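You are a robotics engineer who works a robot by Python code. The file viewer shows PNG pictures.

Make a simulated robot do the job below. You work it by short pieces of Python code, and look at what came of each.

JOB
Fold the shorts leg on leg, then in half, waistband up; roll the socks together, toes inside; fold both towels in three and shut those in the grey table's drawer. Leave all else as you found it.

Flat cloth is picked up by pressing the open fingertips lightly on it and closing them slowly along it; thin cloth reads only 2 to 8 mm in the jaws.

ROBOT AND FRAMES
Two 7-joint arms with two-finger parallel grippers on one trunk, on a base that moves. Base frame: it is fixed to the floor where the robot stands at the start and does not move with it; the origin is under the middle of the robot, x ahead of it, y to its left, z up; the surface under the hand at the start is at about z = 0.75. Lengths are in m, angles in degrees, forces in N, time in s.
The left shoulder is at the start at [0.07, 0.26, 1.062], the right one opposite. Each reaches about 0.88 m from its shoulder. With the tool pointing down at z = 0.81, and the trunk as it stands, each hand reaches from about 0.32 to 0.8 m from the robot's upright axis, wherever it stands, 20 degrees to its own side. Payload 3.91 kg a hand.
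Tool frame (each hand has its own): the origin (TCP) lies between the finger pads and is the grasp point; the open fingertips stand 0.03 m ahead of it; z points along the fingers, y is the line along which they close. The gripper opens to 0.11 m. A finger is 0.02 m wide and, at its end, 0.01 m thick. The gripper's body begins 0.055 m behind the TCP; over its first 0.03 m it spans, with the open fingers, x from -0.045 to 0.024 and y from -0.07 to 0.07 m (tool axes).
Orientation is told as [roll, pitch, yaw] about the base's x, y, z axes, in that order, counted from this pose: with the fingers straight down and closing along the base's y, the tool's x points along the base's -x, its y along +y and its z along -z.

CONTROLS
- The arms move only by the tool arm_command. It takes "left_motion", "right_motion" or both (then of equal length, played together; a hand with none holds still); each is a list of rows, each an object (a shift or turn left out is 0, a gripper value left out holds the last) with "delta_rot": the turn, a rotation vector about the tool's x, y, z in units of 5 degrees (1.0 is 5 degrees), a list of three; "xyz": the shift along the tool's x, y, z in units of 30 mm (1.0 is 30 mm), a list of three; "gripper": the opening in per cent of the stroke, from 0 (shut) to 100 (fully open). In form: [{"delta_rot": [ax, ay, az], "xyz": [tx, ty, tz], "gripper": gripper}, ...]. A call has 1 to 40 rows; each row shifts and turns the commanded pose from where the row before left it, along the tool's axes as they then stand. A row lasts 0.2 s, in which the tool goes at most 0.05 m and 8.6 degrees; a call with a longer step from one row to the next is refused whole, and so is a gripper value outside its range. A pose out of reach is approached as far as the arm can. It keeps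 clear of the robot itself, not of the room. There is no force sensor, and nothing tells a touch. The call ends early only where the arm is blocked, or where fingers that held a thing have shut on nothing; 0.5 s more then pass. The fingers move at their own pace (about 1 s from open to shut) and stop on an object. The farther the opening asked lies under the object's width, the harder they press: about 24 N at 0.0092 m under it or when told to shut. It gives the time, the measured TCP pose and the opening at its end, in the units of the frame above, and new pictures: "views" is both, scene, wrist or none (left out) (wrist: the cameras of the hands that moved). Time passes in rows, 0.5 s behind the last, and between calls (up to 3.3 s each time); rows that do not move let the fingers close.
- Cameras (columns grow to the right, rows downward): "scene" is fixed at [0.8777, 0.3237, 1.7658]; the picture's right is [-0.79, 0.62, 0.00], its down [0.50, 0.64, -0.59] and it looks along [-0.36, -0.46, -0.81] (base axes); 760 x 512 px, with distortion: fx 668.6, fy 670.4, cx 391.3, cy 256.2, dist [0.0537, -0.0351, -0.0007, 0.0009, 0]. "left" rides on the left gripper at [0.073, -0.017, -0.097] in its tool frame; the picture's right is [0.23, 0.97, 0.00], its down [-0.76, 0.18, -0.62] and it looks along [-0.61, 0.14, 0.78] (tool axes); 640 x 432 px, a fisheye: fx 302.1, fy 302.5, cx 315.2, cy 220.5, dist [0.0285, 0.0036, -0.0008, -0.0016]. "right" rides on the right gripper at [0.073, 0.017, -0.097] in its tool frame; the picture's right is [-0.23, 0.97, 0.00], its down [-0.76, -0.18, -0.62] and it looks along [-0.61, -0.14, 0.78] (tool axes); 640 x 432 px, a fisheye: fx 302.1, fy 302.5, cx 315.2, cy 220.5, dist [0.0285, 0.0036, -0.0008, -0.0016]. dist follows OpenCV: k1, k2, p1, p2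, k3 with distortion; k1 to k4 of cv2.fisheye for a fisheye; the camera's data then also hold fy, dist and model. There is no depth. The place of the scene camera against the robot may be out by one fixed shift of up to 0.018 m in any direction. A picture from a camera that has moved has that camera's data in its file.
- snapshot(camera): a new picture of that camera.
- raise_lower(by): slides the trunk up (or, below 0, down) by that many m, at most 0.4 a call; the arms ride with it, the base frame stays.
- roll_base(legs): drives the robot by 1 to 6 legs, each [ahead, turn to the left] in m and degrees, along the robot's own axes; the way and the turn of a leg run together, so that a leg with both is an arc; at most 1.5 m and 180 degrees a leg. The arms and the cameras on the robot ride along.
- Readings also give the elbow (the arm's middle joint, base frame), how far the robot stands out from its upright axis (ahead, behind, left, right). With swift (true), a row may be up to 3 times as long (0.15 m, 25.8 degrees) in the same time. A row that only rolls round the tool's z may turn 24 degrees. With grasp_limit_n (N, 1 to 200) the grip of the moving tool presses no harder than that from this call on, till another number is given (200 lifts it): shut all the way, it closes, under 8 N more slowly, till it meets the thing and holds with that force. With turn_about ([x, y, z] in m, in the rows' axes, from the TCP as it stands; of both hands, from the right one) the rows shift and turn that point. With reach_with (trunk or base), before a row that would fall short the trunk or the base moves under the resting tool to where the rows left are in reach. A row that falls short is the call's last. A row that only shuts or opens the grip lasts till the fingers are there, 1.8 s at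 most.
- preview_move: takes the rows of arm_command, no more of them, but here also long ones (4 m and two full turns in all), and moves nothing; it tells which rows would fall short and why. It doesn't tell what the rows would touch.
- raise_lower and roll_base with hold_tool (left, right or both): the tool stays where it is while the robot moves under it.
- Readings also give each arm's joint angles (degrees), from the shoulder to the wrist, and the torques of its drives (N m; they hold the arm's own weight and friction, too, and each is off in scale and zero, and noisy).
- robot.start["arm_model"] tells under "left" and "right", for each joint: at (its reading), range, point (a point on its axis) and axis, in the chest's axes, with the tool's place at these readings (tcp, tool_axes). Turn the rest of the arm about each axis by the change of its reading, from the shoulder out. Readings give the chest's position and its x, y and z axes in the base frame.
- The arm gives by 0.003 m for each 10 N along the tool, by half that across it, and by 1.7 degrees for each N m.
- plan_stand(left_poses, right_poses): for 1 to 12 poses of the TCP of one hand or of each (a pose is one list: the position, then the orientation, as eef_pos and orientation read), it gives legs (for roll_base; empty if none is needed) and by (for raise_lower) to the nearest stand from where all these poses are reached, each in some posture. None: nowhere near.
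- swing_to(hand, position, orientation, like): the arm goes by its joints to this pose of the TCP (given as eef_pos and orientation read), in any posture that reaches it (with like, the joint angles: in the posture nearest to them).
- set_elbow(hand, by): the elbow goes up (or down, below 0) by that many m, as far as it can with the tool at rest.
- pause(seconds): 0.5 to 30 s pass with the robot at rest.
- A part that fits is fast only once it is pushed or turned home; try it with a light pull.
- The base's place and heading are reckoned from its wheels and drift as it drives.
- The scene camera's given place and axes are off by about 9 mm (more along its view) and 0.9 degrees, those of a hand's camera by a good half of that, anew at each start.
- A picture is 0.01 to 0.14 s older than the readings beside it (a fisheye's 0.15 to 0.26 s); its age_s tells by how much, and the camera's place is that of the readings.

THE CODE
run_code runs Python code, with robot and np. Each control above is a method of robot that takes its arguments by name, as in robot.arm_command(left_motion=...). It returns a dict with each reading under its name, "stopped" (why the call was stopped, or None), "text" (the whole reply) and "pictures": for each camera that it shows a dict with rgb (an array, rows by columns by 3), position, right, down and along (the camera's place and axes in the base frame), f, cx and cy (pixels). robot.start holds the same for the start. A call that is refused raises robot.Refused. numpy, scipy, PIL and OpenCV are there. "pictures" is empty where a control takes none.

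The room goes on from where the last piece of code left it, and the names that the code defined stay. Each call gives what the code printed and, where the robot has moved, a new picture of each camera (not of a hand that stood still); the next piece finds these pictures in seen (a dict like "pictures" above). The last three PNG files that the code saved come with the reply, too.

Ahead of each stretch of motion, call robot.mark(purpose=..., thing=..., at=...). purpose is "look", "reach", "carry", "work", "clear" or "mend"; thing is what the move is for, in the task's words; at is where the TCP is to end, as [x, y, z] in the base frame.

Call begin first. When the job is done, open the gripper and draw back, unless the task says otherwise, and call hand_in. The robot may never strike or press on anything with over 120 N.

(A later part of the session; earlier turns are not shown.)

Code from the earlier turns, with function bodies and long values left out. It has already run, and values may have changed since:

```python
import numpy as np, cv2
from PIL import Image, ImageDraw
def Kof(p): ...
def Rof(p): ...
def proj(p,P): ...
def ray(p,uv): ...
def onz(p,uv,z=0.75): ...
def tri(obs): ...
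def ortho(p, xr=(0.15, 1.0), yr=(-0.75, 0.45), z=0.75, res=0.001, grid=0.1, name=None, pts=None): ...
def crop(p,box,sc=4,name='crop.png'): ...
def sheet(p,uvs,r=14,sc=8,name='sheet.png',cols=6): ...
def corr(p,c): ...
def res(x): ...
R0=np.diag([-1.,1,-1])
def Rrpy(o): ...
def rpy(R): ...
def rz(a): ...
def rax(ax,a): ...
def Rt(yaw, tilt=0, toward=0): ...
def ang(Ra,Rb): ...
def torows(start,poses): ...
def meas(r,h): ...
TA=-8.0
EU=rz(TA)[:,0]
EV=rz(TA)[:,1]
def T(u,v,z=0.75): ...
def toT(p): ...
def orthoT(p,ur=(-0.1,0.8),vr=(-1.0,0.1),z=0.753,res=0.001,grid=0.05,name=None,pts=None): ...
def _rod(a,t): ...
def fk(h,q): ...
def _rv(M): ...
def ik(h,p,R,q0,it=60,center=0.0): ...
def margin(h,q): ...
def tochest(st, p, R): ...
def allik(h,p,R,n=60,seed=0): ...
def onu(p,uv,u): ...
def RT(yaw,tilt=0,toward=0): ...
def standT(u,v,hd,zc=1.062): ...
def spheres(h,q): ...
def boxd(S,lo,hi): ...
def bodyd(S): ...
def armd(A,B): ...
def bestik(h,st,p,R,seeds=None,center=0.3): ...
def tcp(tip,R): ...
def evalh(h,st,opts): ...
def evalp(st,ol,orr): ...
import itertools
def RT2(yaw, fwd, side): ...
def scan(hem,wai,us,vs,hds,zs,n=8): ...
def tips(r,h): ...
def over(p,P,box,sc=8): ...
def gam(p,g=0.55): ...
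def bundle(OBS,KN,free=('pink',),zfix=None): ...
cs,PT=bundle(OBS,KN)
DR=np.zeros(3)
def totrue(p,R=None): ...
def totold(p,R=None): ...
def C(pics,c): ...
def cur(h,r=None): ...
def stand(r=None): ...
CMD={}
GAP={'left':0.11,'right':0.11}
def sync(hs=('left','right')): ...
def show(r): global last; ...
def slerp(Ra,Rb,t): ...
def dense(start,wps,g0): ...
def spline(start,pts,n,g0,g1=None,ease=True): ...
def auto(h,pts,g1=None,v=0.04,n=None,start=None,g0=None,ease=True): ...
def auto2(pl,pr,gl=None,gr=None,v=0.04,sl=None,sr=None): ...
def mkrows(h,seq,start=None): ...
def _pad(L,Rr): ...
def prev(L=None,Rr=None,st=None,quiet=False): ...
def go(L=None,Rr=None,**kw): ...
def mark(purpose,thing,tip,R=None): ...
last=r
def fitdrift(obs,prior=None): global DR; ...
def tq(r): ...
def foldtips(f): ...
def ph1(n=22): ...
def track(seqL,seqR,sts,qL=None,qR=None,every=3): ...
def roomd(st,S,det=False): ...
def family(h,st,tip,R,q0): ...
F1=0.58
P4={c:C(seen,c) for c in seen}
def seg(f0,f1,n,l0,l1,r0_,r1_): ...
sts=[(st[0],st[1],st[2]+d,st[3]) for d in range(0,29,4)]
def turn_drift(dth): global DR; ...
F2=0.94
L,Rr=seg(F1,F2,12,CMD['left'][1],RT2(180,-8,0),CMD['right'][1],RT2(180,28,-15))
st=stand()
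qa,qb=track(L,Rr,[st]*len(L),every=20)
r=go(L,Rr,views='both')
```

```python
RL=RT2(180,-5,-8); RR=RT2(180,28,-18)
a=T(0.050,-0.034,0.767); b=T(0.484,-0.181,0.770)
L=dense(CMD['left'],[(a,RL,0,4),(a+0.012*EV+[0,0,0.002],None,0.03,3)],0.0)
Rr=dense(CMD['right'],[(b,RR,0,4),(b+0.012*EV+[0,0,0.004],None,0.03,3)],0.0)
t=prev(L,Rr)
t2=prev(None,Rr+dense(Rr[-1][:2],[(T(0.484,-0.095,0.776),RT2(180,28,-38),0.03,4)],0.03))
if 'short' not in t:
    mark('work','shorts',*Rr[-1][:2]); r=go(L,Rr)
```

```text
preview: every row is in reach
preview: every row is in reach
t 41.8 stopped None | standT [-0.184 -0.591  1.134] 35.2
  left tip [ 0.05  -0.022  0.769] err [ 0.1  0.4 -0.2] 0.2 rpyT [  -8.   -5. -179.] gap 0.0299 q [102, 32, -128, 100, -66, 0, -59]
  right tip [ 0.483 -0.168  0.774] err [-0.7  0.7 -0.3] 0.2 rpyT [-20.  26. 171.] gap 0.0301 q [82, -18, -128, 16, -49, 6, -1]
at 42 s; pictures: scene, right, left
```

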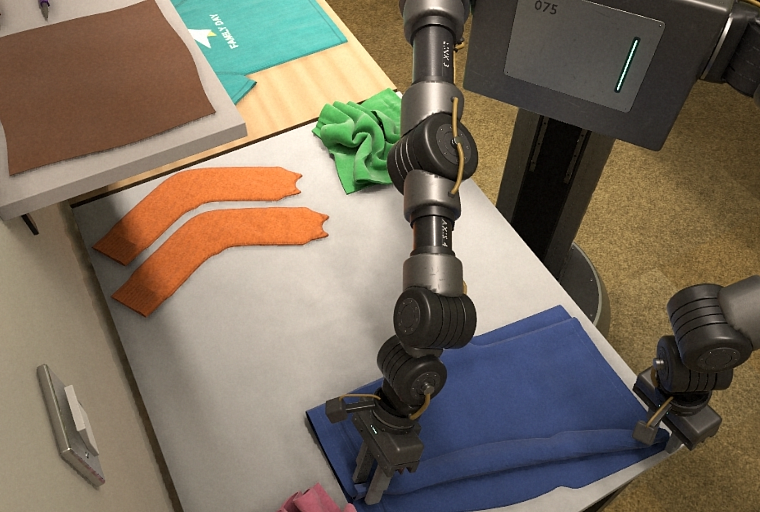

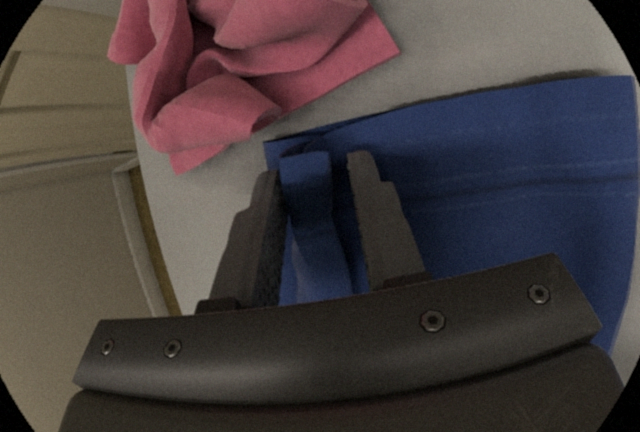

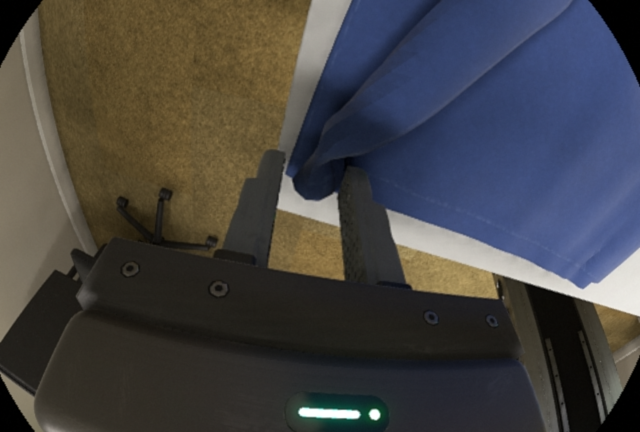

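```python
crop(gam(seen['left'],0.7),(240,0,640,300),3,'a.png'); crop(gam(seen['right'],0.5),(220,100,440,320),4.5,'b.png')
orthoT(gam(C(seen,'scene'),0.7),ur=(-0.03,0.56),vr=(-0.4,0.06),res=0.0006,z=0.762,name='c.png');
```

```text
at 42 s; pictures: a.png, b.png, c.png
```

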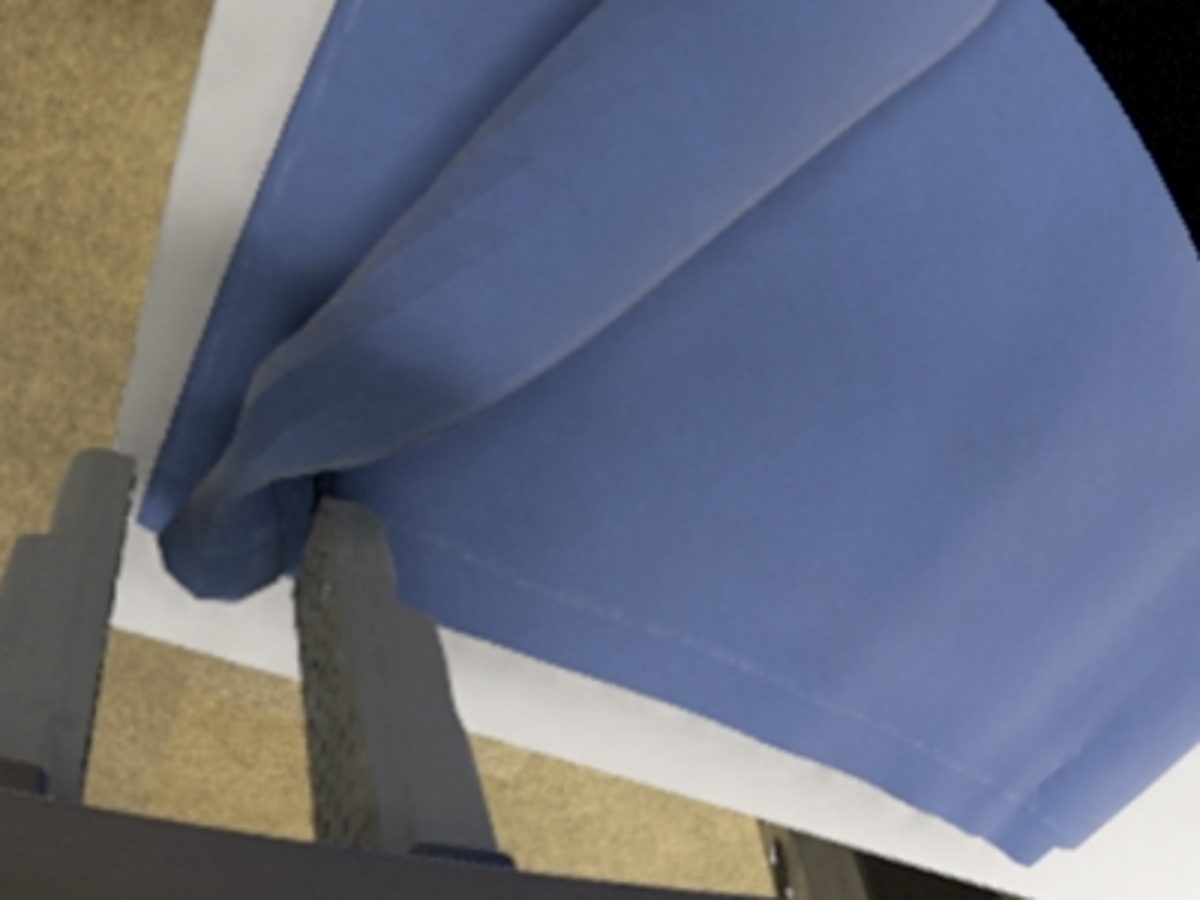

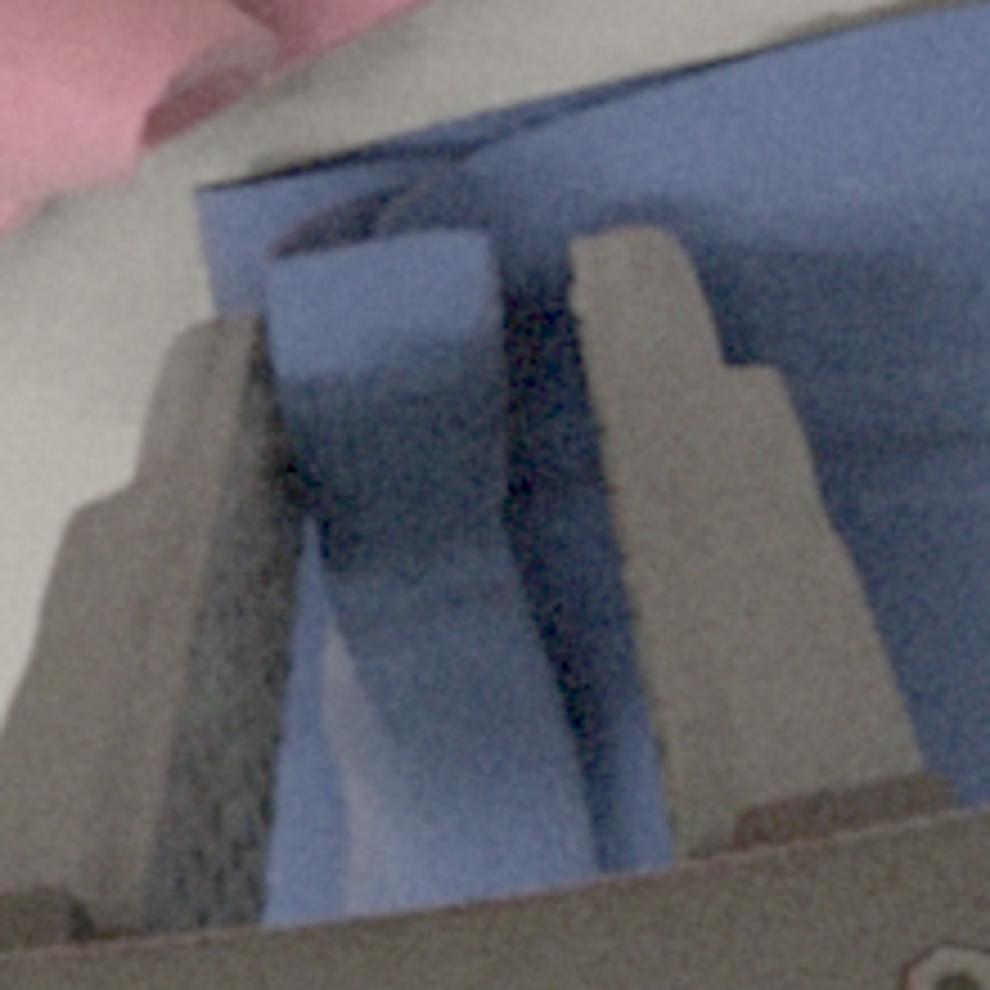

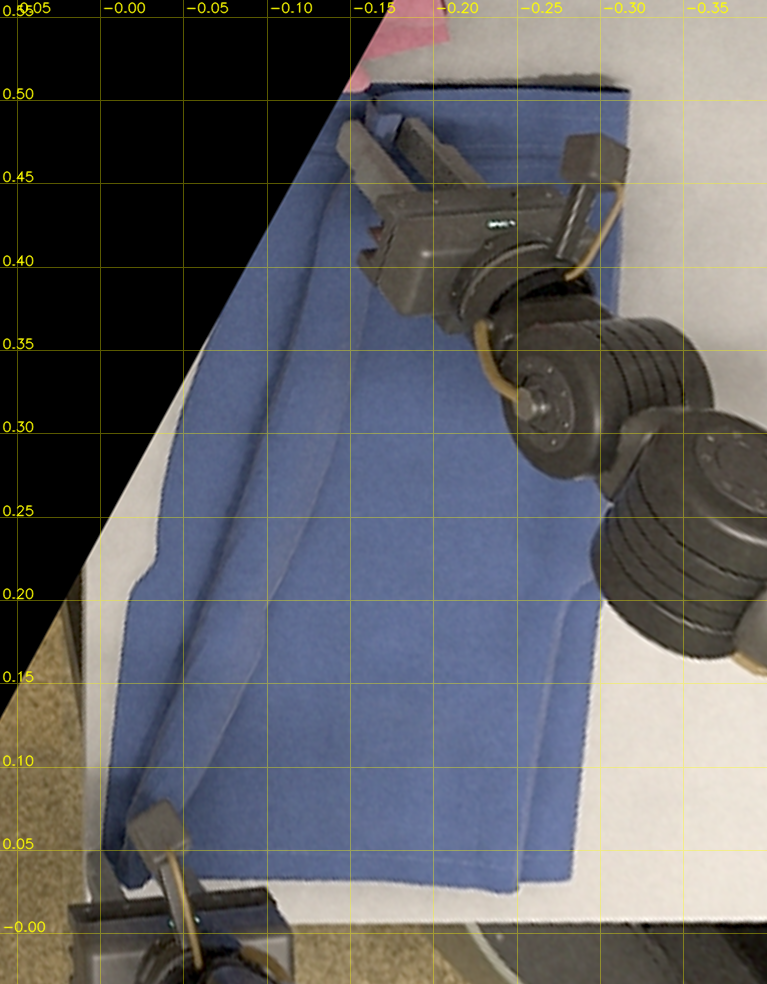

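```python
L=dense(CMD['left'],[(T(0.055,0.0,0.766),RT2(180,-5,-14),0.03,2),(T(0.055,0.05,0.766),RT2(180,-5,-20),0.03,5)],0.03)
Rr=dense(CMD['right'],[(T(0.478,-0.147,0.774),RT2(180,28,-24),0.03,2),(T(0.472,-0.09,0.778),RT2(180,27,-37),0.03,5)],0.03)
t=prev(L,Rr)
if 'short' not in t:
    mark('work','shorts',*Rr[-1][:2]); r=go(L,Rr,views='both')
    orthoT(gam(C(r['pictures'],'scene'),0.7),ur=(-0.03,0.56),vr=(-0.4,0.06),res=0.0006,z=0.76,name='c.png');
```

```text
preview: every row is in reach
t 43.8 stopped None | standT [-0.184 -0.591  1.131] 35.2
  left tip [0.055 0.05  0.766] err [-0.2  0.3 -0.1] 0.2 rpyT [ -20.   -5. -178.] gap 0.0299 q [100, 32, -129, 93, -69, -9, -64]
  right tip [ 0.471 -0.09   0.778] err [-0.6 -0.1  0.3] 0.1 rpyT [-40.  21. 163.] gap 0.0301 q [79, -20, -146, 14, -25, 11, 25]
at 44 s; pictures: scene, right, left, c.png
```

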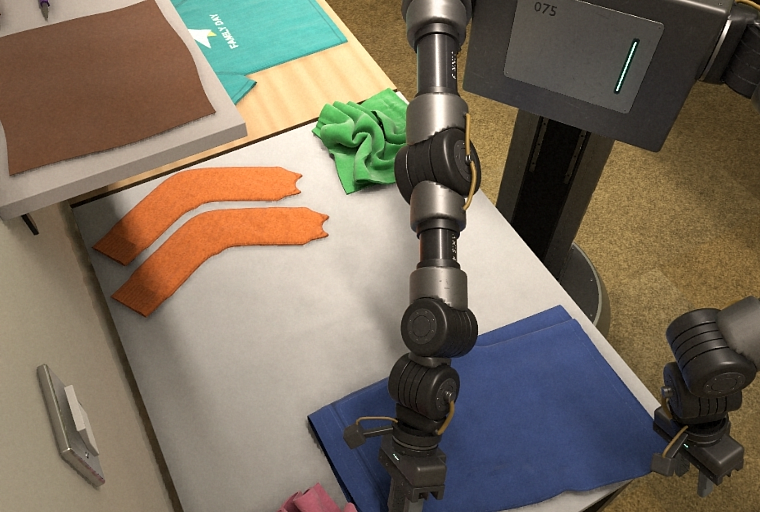

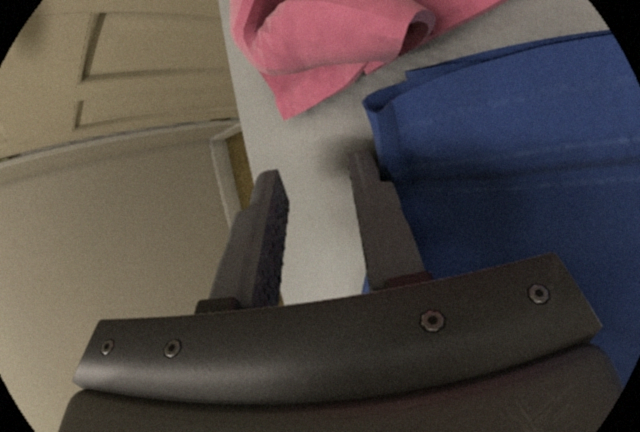

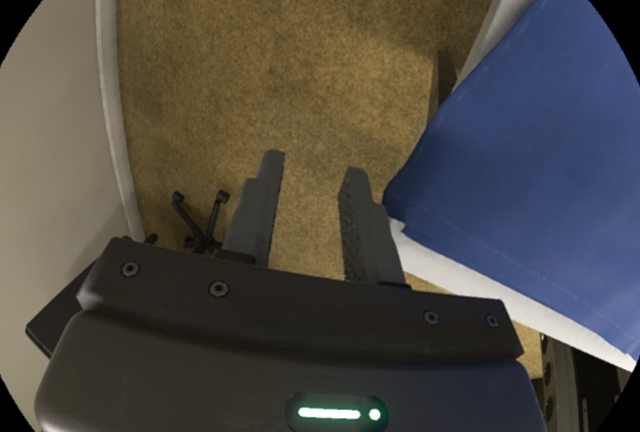

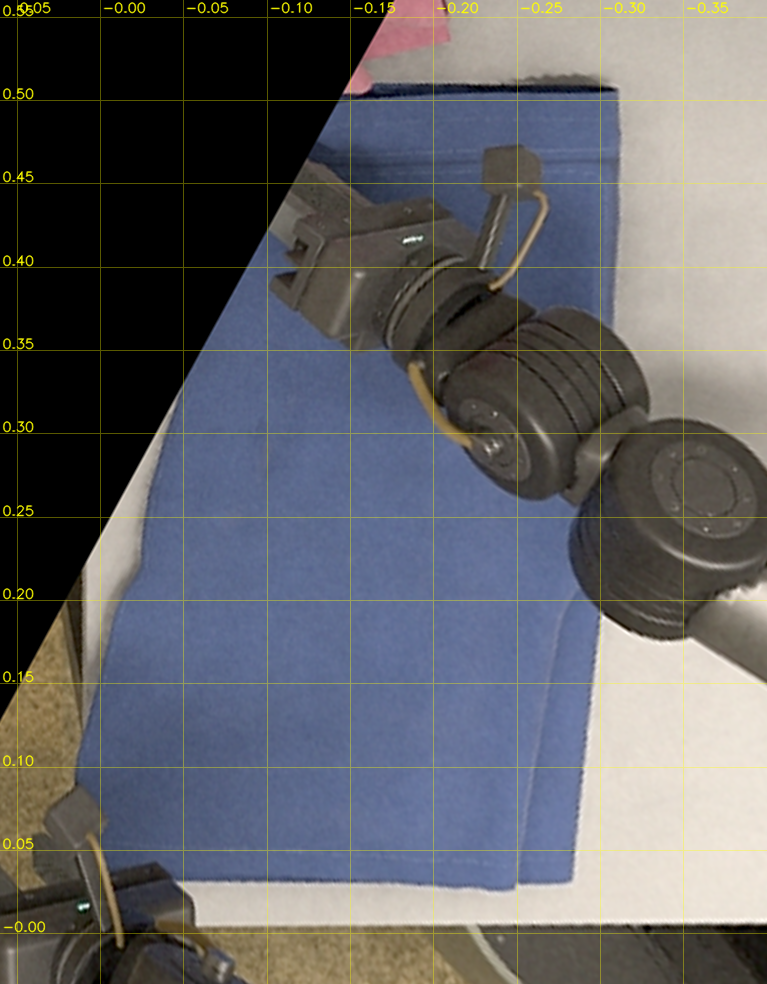

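```python
P5={c:C(seen,c) for c in seen}
crop(gam(P5['left'],0.6),(380,0,520,140),6,'a.png')
print('leg foot',toT(onz(P5['left'],[(437,50),(452,57)],0.0)))
def RS(h,fwd,out):
    # closing along u, camera outward; fwd: tips toward +u; out: wrist leans outward
    s=1 if h=='left' else -1
    return rz(TA)@rax([0,-1,0],fwd)@rax([-1,0,0],s*out)@rz(-90*s)@R0
print((rz(-TA)@RS('left',0,15)).round(2))
for u,v,hd,zc in itertools.product((-0.19,-0.22),(-0.28,-0.31),(3,8),(1.0,1.06,1.13)):
    s=''
    for uu,zz,fw in((0.485,0.755,0),(0.267,0.94,-10),(0.075,0.77,-15),(0.0,0.775,-35)):
        r=evalp(standT(u,v,hd,zc),[(o,T(uu,-0.15,zz),RS('left',fw,o)) for o in(15,)],[(o,T(uu,-0.28,zz),RS('right',fw,o)) for o in(15,)])
        s+=' | '+('%.3f arms %.3f j4 %d %d'%(r[0],r[1],r[4][3],r[5][3]) if r else '--')
    print((u,v,hd,zc),s)
```

```text
leg foot [[ 0.065 -0.013  0.   ]
 [ 0.064 -0.058  0.   ]]
[[-0.    1.    0.  ]
 [ 0.97  0.   -0.26]
 [-0.26 -0.   -0.97]]
(-0.19, -0.28, 3, 1.0)  | 0.058 arms 0.090 j4 44 45 | 0.063 arms 0.090 j4 102 99 | -- | --
(-0.19, -0.28, 3, 1.06)  | 0.058 arms 0.090 j4 41 41 | 0.066 arms 0.090 j4 106 103 | 0.001 arms 0.090 j4 144 137 | 0.002 arms 0.090 j4 143 136
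(-0.19, -0.28, 3, 1.13)  | 0.051 arms 0.090 j4 32 32 | 0.068 arms 0.090 j4 108 105 | 0.020 arms 0.090 j4 138 131 | 0.026 arms 0.090 j4 136 130
(-0.19, -0.28, 8, 1.0)  | 0.043 arms 0.090 j4 35 57 | 0.067 arms 0.090 j4 96 105 | 0.002 arms 0.090 j4 141 143 | 0.001 arms 0.090 j4 142 144
(-0.19, -0.28, 8, 1.06)  | 0.043 arms 0.090 j4 31 54 | 0.069 arms 0.090 j4 100 109 | 0.010 arms 0.090 j4 139 141 | 0.012 arms 0.090 j4 139 140
(-0.19, -0.28, 8, 1.13)  | 0.020 arms 0.090 j4 26 47 | 0.071 arms 0.090 j4 102 111 | 0.028 arms 0.090 j4 133 135 | 0.034 arms 0.090 j4 132 134
(-0.19, -0.31, 3, 1.0)  | 0.046 arms 0.090 j4 46 39 | 0.059 arms 0.090 j4 102 95 | -- | --
(-0.19, -0.31, 3, 1.06)  | 0.046 arms 0.090 j4 42 35 | 0.062 arms 0.090 j4 107 99 | -- | 0.000 arms 0.090 j4 144 132
(-0.19, -0.31, 3, 1.13)  | 0.039 arms 0.090 j4 34 29 | 0.065 arms 0.090 j4 109 102 | 0.016 arms 0.090 j4 139 127 | 0.021 arms 0.090 j4 138 126
(-0.19, -0.31, 8, 1.0)  | 0.046 arms 0.090 j4 36 52 | 0.063 arms 0.090 j4 97 101 | 0.004 arms 0.090 j4 143 139 | 0.001 arms 0.090 j4 144 139
(-0.19, -0.31, 8, 1.06)  | 0.048 arms 0.090 j4 32 49 | 0.066 arms 0.090 j4 101 105 | 0.012 arms 0.090 j4 140 137 | 0.013 arms 0.090 j4 140 136
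(-0.19, -0.31, 8, 1.13)  | 0.027 arms 0.090 j4 26 40 | 0.068 arms 0.090 j4 103 107 | 0.031 arms 0.090 j4 135 131 | 0.036 arms 0.090 j4 133 130
(-0.22, -0.28, 3, 1.0)  | 0.025 arms 0.090 j4 32 32 | 0.062 arms 0.090 j4 94 92 | 0.013 arms 0.090 j4 140 134 | 0.010 arms 0.090 j4 141 135
(-0.22, -0.28, 3, 1.06)  | 0.025 arms 0.090 j4 29 29 | 0.065 arms 0.090 j4 98 96 | 0.020 arms 0.090 j4 138 132 | 0.021 arms 0.090 j4 138 131
(-0.22, -0.28, 3, 1.13)  | 0.003 arms 0.090 j4 23 23 | 0.067 arms 0.090 j4 100 98 | 0.039 arms 0.090 j4 132 126 | 0.043 arms 0.090 j4 131 125
(-0.22, -0.28, 8, 1.0)  | -- | 0.066 arms 0.090 j4 87 98 | 0.018 arms 0.090 j4 135 139 | 0.016 arms 0.090 j4 136 139
(-0.22, -0.28, 8, 1.06)  | -- | 0.067 arms 0.090 j4 92 102 | 0.025 arms 0.090 j4 133 136 | 0.027 arms 0.090 j4 133 136
(-0.22, -0.28, 8, 1.13)  | -- | 0.069 arms 0.090 j4 94 104 | 0.043 arms 0.090 j4 128 131 | 0.048 arms 0.090 j4 126 129
(-0.22, -0.31, 3, 1.0)  | 0.016 arms 0.090 j4 33 30 | 0.058 arms 0.090 j4 95 88 | 0.008 arms 0.090 j4 141 130 | 0.005 arms 0.090 j4 142 130
(-0.22, -0.31, 3, 1.06)  | 0.011 arms 0.090 j4 29 26 | 0.061 arms 0.090 j4 99 92 | 0.016 arms 0.090 j4 139 128 | 0.017 arms 0.090 j4 139 127
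(-0.22, -0.31, 3, 1.13)  | -- | 0.064 arms 0.090 j4 101 94 | 0.035 arms 0.090 j4 133 123 | 0.039 arms 0.090 j4 132 121
(-0.22, -0.31, 8, 1.0)  | -- | 0.063 arms 0.090 j4 88 94 | 0.025 arms 0.090 j4 136 135 | 0.022 arms 0.090 j4 137 135
(-0.22, -0.31, 8, 1.06)  | -- | 0.064 arms 0.090 j4 93 98 | 0.033 arms 0.090 j4 134 132 | 0.033 arms 0.090 j4 134 132
(-0.22, -0.31, 8, 1.13)  | -- | 0.066 arms 0.090 j4 95 101 | 0.051 arms 0.090 j4 129 127 | 0.055 arms 0.090 j4 128 126
at 44 s; pictures: a.png
```

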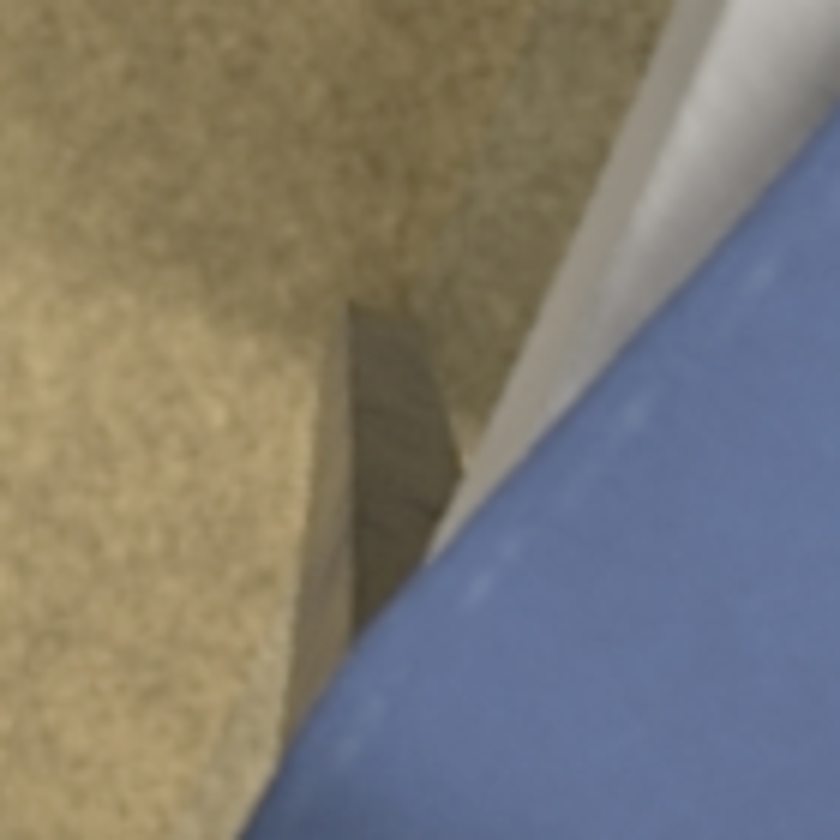

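```python
ST2=standT(-0.2,-0.30,6,1.132)
def via(st,tip,R):
    pc,Rc_=tochest(st,tip,R); s=stand(); return rz(s[2])@pc+[s[0],s[1],s[3]],rz(s[2])@Rc_
rdyR=via(ST2,T(0.43,-0.295,0.87),RS('right',0,15)); rdyL=via(ST2,T(0.43,-0.135,0.87),RS('left',0,15))
RV=RT2(180,0,0)
L,Rr=auto2([(T(0.06,0.02,0.80),RT2(180,-4,-14)),(T(0.075,-0.15,0.80),RV),(T(0.075,-0.195,0.775),RV),(T(0.075,-0.195,0.764),RV)],[(T(0.455,-0.125,0.83),RT2(170,24,-30)),rdyR],0.03,0.05)
t=prev(L,Rr); print(len(L))
track(L,Rr,[stand()]*len(L));
if 'short' not in t:
    mark('work','shorts',*L[-1][:2]); r=go(L,Rr)
```

```text
preview: every row is in reach
13
0 hd 35 e 0.000 0.000 [  99.   34. -123.   94.  -74.   -9.  -65.] [  81.  -15. -112.   21.  -36.   -6.   -1.] arms 0.226 body 0.136 0.029 room 0.113 0.093
3 hd 35 e 0.000 0.000 [ 102.   34. -121.   99.  -74.   -3.  -62.] [ 82.  -5. -81.  39. -56. -26.  -4.] arms 0.220 body 0.136 0.052 room 0.141 0.098
6 hd 35 e 0.000 0.000 [ 102.   32. -118.  109.  -71.    0.  -50.] [ 87.   0. -80.  47. -75. -17.  26.] arms 0.195 body 0.131 0.064 room 0.144 0.066
9 hd 35 e 0.000 0.000 [ 100.   27. -115.  117.  -68.   -1.  -37.] [  98.    7. -103.   63.  -69.   12.   58.] arms 0.165 body 0.121 0.078 room 0.140 0.046
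12 hd 35 e 0.000 0.000 [  96.   24. -115.  117.  -67.   -5.  -35.] [ 100.   10. -107.   70.  -65.   20.   70.] arms 0.170 body 0.116 0.086 room 0.109 0.032
t 47.0 stopped None | standT [-0.184 -0.591  1.132] 35.2
  left tip [ 0.074 -0.195  0.764] err [-0.7 -0.1  0.1] 0.2 rpyT [  -0.   -0. -180.] gap 0.0299 q [96, 24, -116, 117, -66, -5, -34]
  right tip [ 0.364 -0.279  0.869] err [-0.  -0.   0.2] 0.1 rpyT [  0. -15. 119.] gap 0.0491 q [97, 11, -100, 67, -71, 16, 66]
at 47 s; pictures: scene, right, left
```

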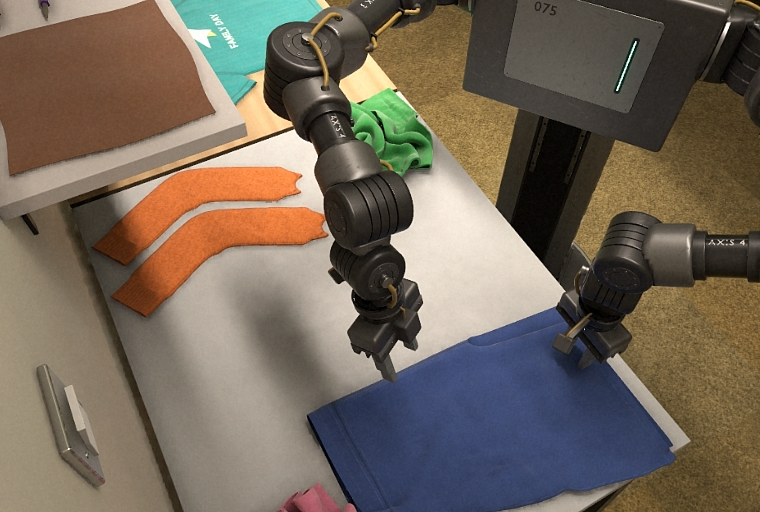

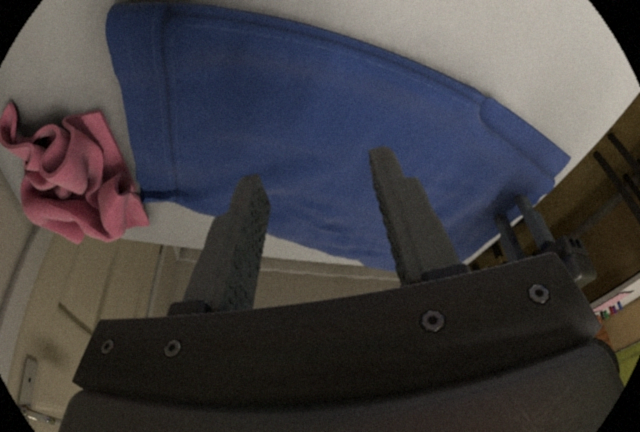

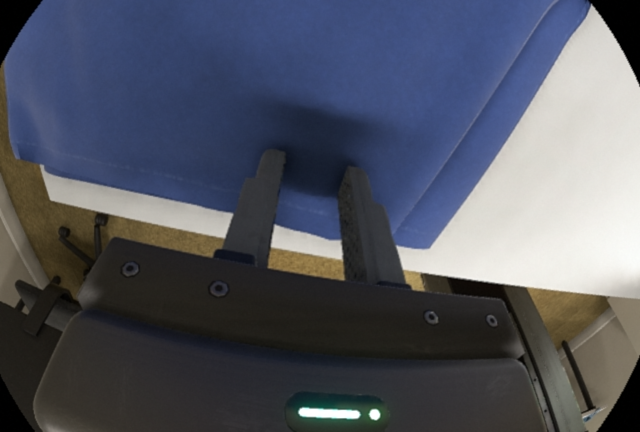

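```python
r=go(dense(CMD['left'],[(T(0.075,-0.195,0.7565),None,None,2)],GAP['left']))
e=cur('left')[0][2]-CMD['left'][0][2]; print(e)
z=0.7565+max(0,e-0.0006)
r=go(dense(CMD['left'],[(T(0.075,-0.199,z),None,None,1),(T(0.076,-0.222,z),None,None,4)],GAP['left']),views='both')
orthoT(gam(C(r['pictures'],'scene'),0.7),ur=(-0.03,0.56),vr=(-0.4,0.06),res=0.0006,z=0.758,name='c.png');
```

```text
t 47.9 stopped None | standT [-0.184 -0.591  1.132] 35.2
  left tip [ 0.075 -0.196  0.756] err [-0.  -0.7  0. ] 0.1 rpyT [  -0.   -0. -180.] gap 0.0299 q [95, 23, -116, 116, -66, -6, -35]
  right tip [ 0.364 -0.279  0.869] err [0.  0.1 0.3] 0.0 rpyT [  0. -15. 119.] gap 0.0491 q [97, 11, -100, 67, -71, 16, 66]
9.138513312745289e-08
t 49.3 stopped None | standT [-0.184 -0.591  1.132] 35.2
  left tip [ 0.076 -0.222  0.756] err [ 0.1 -0.3 -0.2] 0.1 rpyT [  -0.   -0. -180.] gap 0.0299 q [95, 20, -115, 118, -67, -7, -30]
  right tip [ 0.364 -0.279  0.869] err [0.  0.1 0.2] 0.0 rpyT [  0. -15. 119.] gap 0.0491 q [97, 11, -100, 67, -71, 16, 66]
at 49 s; pictures: scene, left, c.png
```

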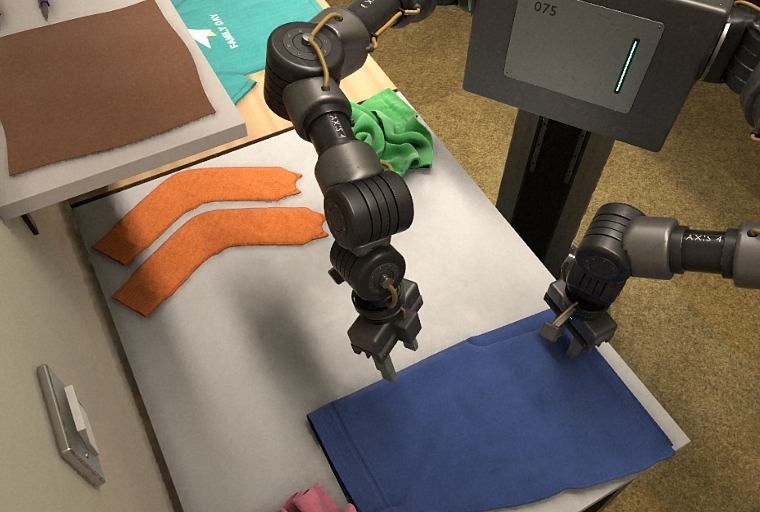

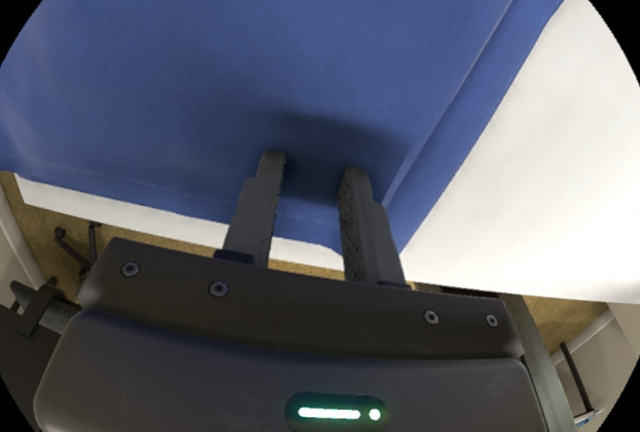

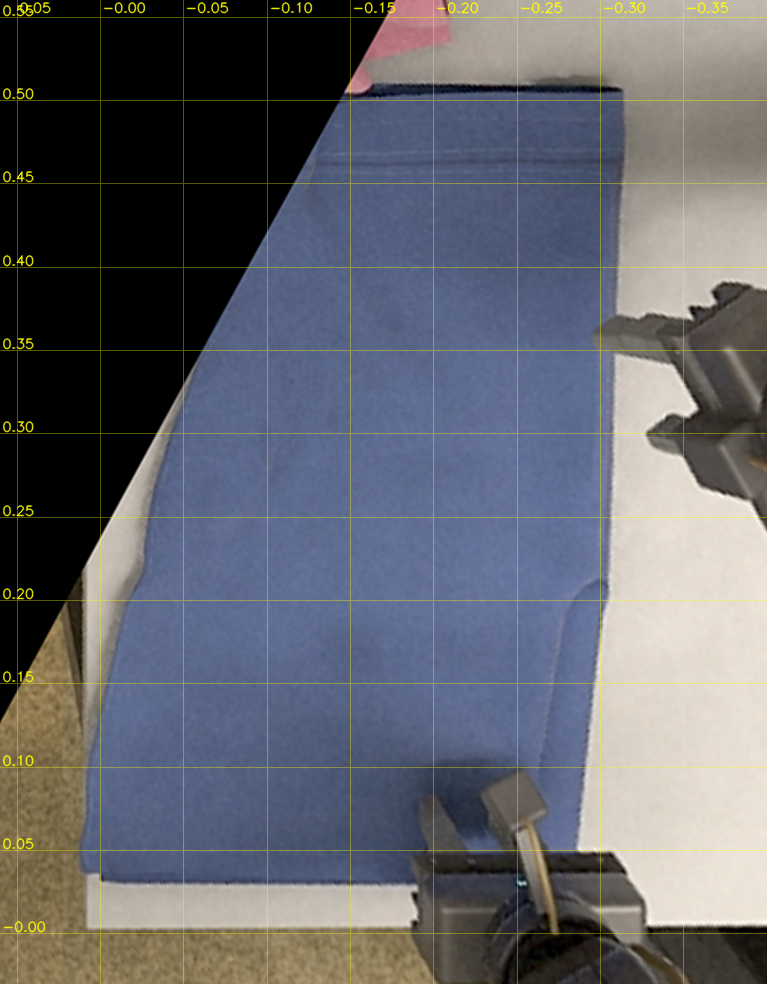

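```python
L=dense(CMD['left'],[(T(0.076,-0.225,0.7555),None,None,1),(T(0.076,-0.238,0.7555),None,None,3),(T(0.078,-0.238,0.775),None,None,1)],GAP['left'])
r=go(L)
rdyL=via(ST2,T(0.43,-0.135,0.87),RS('left',0,15))
L=auto('left',[(T(0.12,-0.22,0.83),RT2(-165,0,0)),rdyL],0.05,v=0.045)
t=prev(L); track(L,None,[stand()]*len(L))
if 'short' not in t:
    mark('reach','shorts',T(0.43,-0.135,0.87)); r=go(L,views='both')
    orthoT(gam(C(r['pictures'],'scene'),0.7),ur=(-0.03,0.56),vr=(-0.4,0.06),res=0.0006,z=0.758,name='c.png');
```

```text
t 50.7 stopped None | standT [-0.184 -0.591  1.131] 35.2
  left tip [ 0.077 -0.238  0.775] err [-0.8 -0.2  0.3] 0.1 rpyT [  -0.   -0. -180.] gap 0.0299 q [96, 18, -114, 120, -68, -5, -26]
  right tip [ 0.364 -0.279  0.869] err [-0.1 -0.1  0.4] 0.1 rpyT [ -0. -15. 119.] gap 0.0491 q [97, 11, -100, 67, -71, 16, 66]
preview: every row is in reach
0 hd 35 e 0.000 0.000 [  99.   18. -115.  119.  -67.   -3.  -24.] [  97.   11. -100.   67.  -71.   16.   66.] arms 0.138 body 0.103 0.087 room 0.132 0.028
3 hd 35 e 0.000 0.000 [ 105.   17. -114.  114.  -66.    5.  -17.] [  97.   11. -100.   67.  -71.   16.   66.] arms 0.118 body 0.100 0.087 room 0.172 0.028
6 hd 35 e 0.000 0.000 [ 106.   16. -114.  104.  -66.   12.   -9.] [  97.   11. -100.   67.  -71.   16.   66.] arms 0.114 body 0.098 0.087 room 0.186 0.028
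9 hd 35 e 0.000 0.000 [ 105.   14. -114.   90.  -66.   20.    2.] [  97.   11. -100.   67.  -71.   16.   66.] arms 0.082 body 0.094 0.087 room 0.199 0.028
12 hd 35 e 0.000 0.000 [ 104.   12. -114.   76.  -67.   26.   16.] [  97.   11. -100.   67.  -71.   16.   66.] arms 0.085 body 0.089 0.087 room 0.206 0.028
15 hd 35 e 0.000 0.000 [ 102.   10. -114.   66.  -66.   29.   31.] [  97.   11. -100.   67.  -71.   16.   66.] arms 0.102 body 0.085 0.087 room 0.209 0.028
18 hd 35 e 0.000 0.000 [ 101.   10. -113.   62.  -66.   30.   42.] [  97.   11. -100.   67.  -71.   16.   66.] arms 0.113 body 0.085 0.087 room 0.209 0.028
21 hd 35 e 0.000 0.000 [ 101.   10. -112.   61.  -65.   29.   50.] [  97.   11. -100.   67.  -71.   16.   66.] arms 0.121 body 0.086 0.087 room 0.209 0.028
t 55.6 stopped None | standT [-0.184 -0.591  1.131] 35.2
  left tip [ 0.286 -0.14   0.869] err [-0.1 -0.5 -0.9] 0.2 rpyT [ -0. -15. -61.] gap 0.0497 q [99, 10, -106, 59, -71, 26, 46]
  right tip [ 0.363 -0.279  0.87 ] err [-0.3  0.1  0.5] 0.0 rpyT [  0. -15. 119.] gap 0.0491 q [97, 11, -100, 67, -71, 16, 66]
at 56 s; pictures: scene, left, c.png
```

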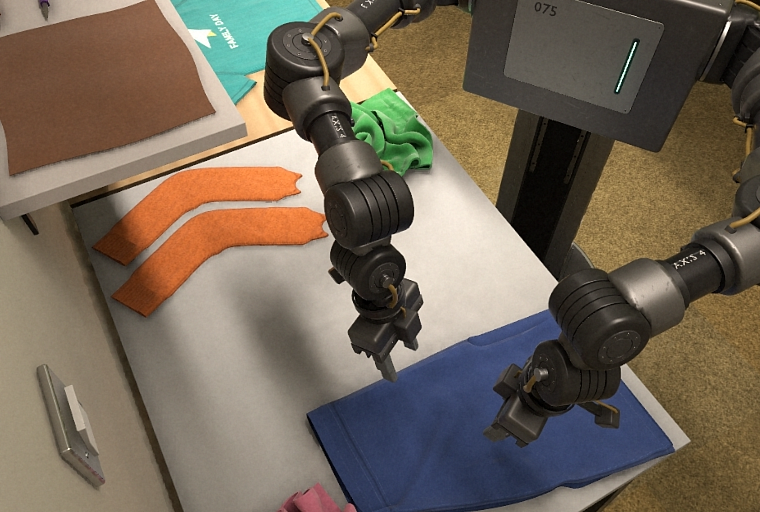

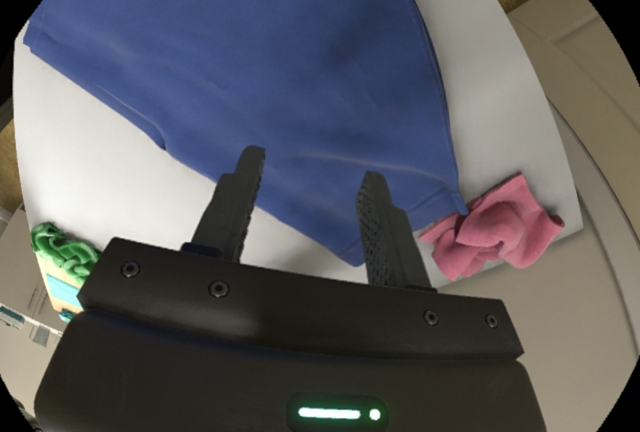

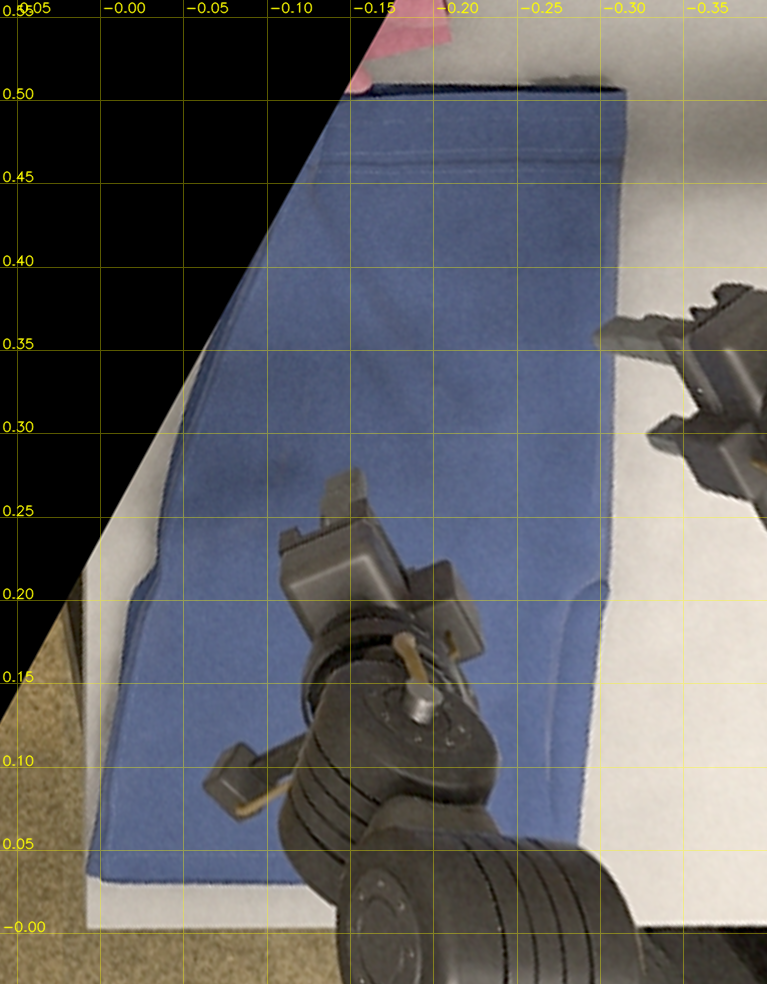

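```python
print('chair',toT(onz(P4['left'],[(127,110),(176,106),(128,72)],0.04)))
P6={c:C(seen,c) for c in seen}
def legs_to(u,v,hd,back=False):
    s=stand(); a=toT(np.array([s[0],s[1],0])); d=np.array([u-a[0],v-a[1]]); h0=s[2]-TA
    th=np.degrees(np.arctan2(d[1],d[0])); dist=np.linalg.norm(d)
    if back: th=(th+360)%360-180; dist=-dist
    w=lambda x:(x+180)%360-180
    return [[0,round(w(th-h0),1)],[round(dist,3),0],[0,round(w(hd-th),1)]]
lg=legs_to(-0.2,-0.30,6); print(lg)
mark('reach','shorts',T(0.43,-0.135,0.87))
r=robot.roll_base(legs=lg); last=r; sync(); show(r)
```

```text
chair [[-1.054  0.652  0.04 ]
 [-0.971  0.334  0.04 ]
 [-0.769  0.563  0.04 ]]
[[0, np.float64(58.0)], [np.float64(0.292), 0], [0, np.float64(-87.2)]]
t 64.1 stopped None | standT [-0.203 -0.291  1.131] 6.1
  left tip [ 0.428 -0.129  0.869] err [0. 0. 0.] 0.0 rpyT [ -0. -15. -90.] gap 0.0497 q [99, 10, -106, 58, -71, 26, 46]
  right tip [ 0.429 -0.289  0.869] err [0. 0. 0.] 0.0 rpyT [ -0. -15.  90.] gap 0.0491 q [97, 11, -100, 67, -71, 16, 66]
at 64 s; pictures: scene, right, left
```

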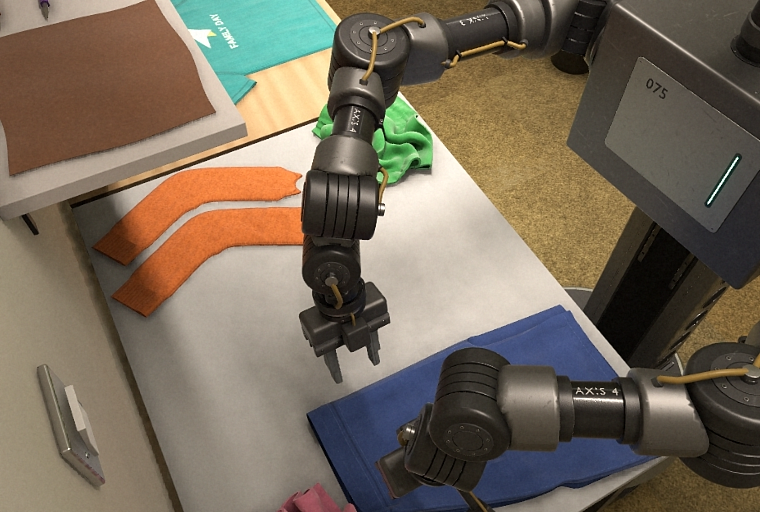

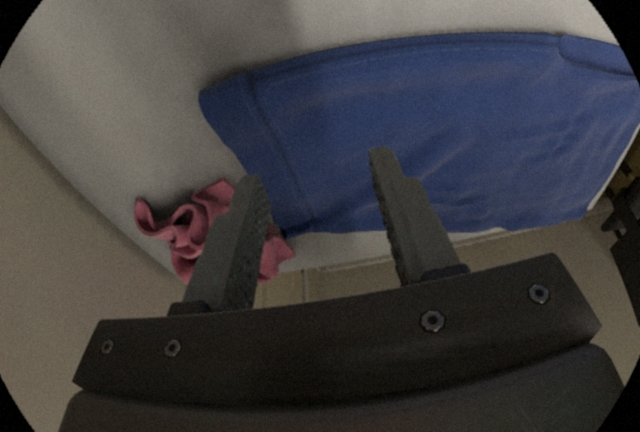

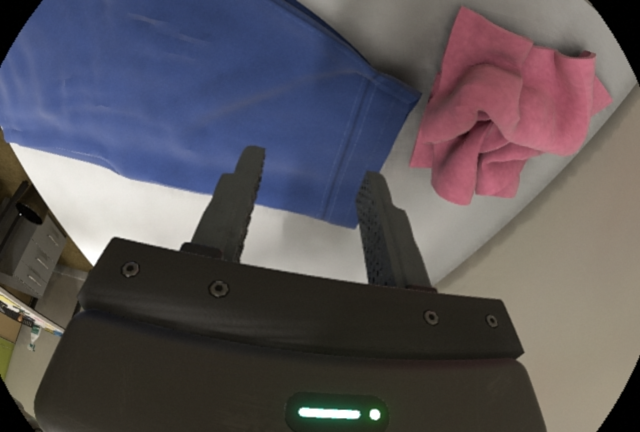

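```python
Sc=C(seen,'scene')
wf=onz(Sc,(306.5,413),0.758)[0]; cr=onz(Sc,(467,340),0.756)[0]; print(toT(wf),toT(cr))
pk=PT['pink']+[0,0,0.004]
fitdrift([('right',seen['right'],np.array([pk,wf,cr]),[(226,180),(199,93),(560,34)]),('left',seen['left'],np.array([pk,wf]),[(410,165),(355,227)])])
sync(); show(last)
P7={c:C(seen,c) for c in seen}
ims=[orthoT(gam(P7[c],0.7),ur=(0.3,0.75),vr=(-0.37,0.03),res=0.0008,z=0.757) for c in('left','right','scene')]
Image.fromarray(np.hstack(ims)).save('a.png')
crop(P7['left'],(380,0,640,230),4,'b.png');
```

```text
[ 0.505 -0.316  0.758] [ 0.212 -0.303  0.756]
DR [ 0.002  0.007 -0.975] res [-0.8  3.2  0.6 -4.7 -0.9 -0.6  1.3 -0.4 -2.2 -6.8]
t 64.1 stopped None | standT [-0.207 -0.283  1.131] 4.3
  left tip [ 0.429 -0.141  0.869] err [0. 0. 0.] 0.0 rpyT [  0. -15. -92.] gap 0.0497 q [99, 10, -106, 58, -71, 26, 46]
  right tip [ 0.425 -0.301  0.869] err [0. 0. 0.] 0.0 rpyT [  0. -15.  89.] gap 0.0491 q [97, 11, -100, 67, -71, 16, 66]
at 64 s; pictures: a.png, b.png
```

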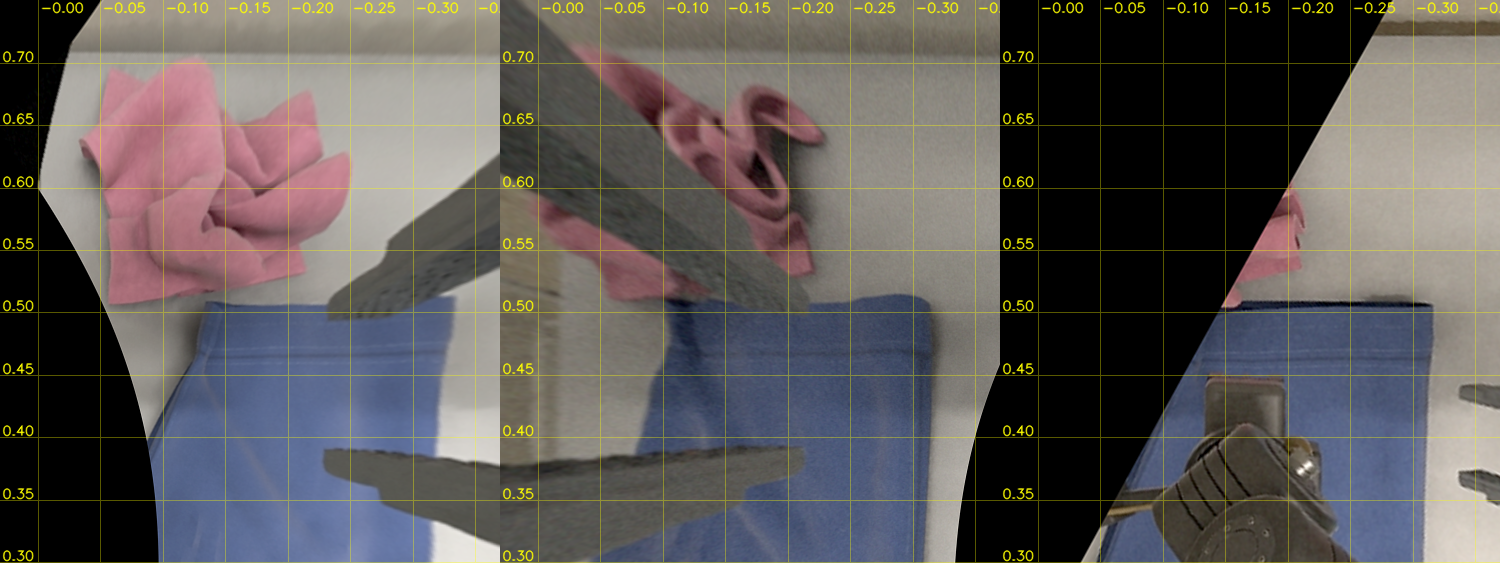

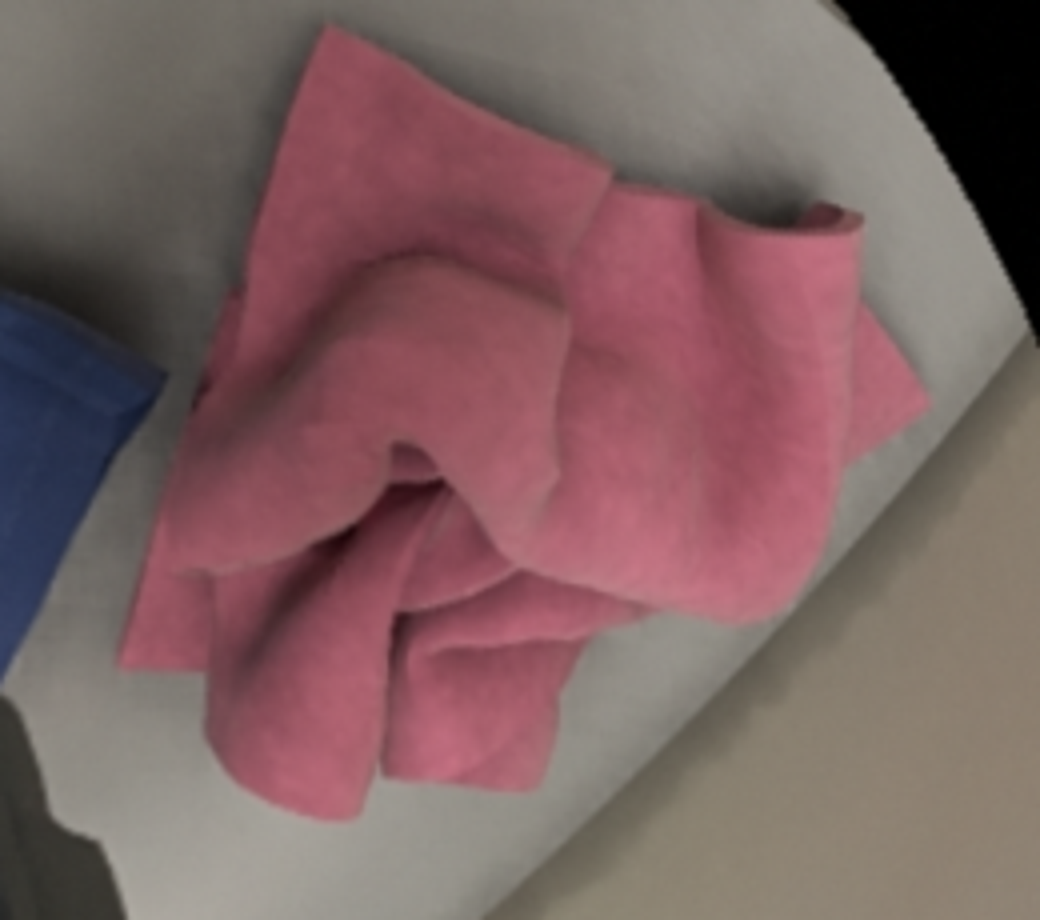

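```python
RL=RS('left',-5,15); RR=RS('right',-5,15)
gL=T(0.4815,-0.172,0.768); gR=T(0.483,-0.287,0.768)
L,Rr=auto2([(gL+[0,0,0.03]-0.008*EU,RL),(gL,RL)],[(gR+[0,0,0.03]-0.005*EU,RR),(gR,RR)],0.055,0.055,v=0.03)
t=prev(L+[(gL-[0,0,0.014],RL,0.055)],Rr+[(gR-[0,0,0.014],RR,0.055)])
if 'short' not in t:
    mark('reach','shorts',gL,RL); r=go(L,Rr,views='both'); pc=r['pictures']
    ims=[orthoT(gam(C(pc,c),0.6),ur=(0.42,0.58),vr=vr,res=0.0003,z=0.754,grid=0.02) for c,vr in(('left',(-0.26,-0.08)),('right',(-0.36,-0.18)))]
    Image.fromarray(np.hstack(ims)).save('a.png')
```

```text
preview: left hand would fall short: row 5, 6 (row 5: joint 3 at its end (1 is at the shoulder); short by 0.011 m and 0.0 degrees; another posture of the arm reaches the last pose; with reach_with the robot looks for a place from which the rows are in reach)
at 64 s; pictures: scene
```

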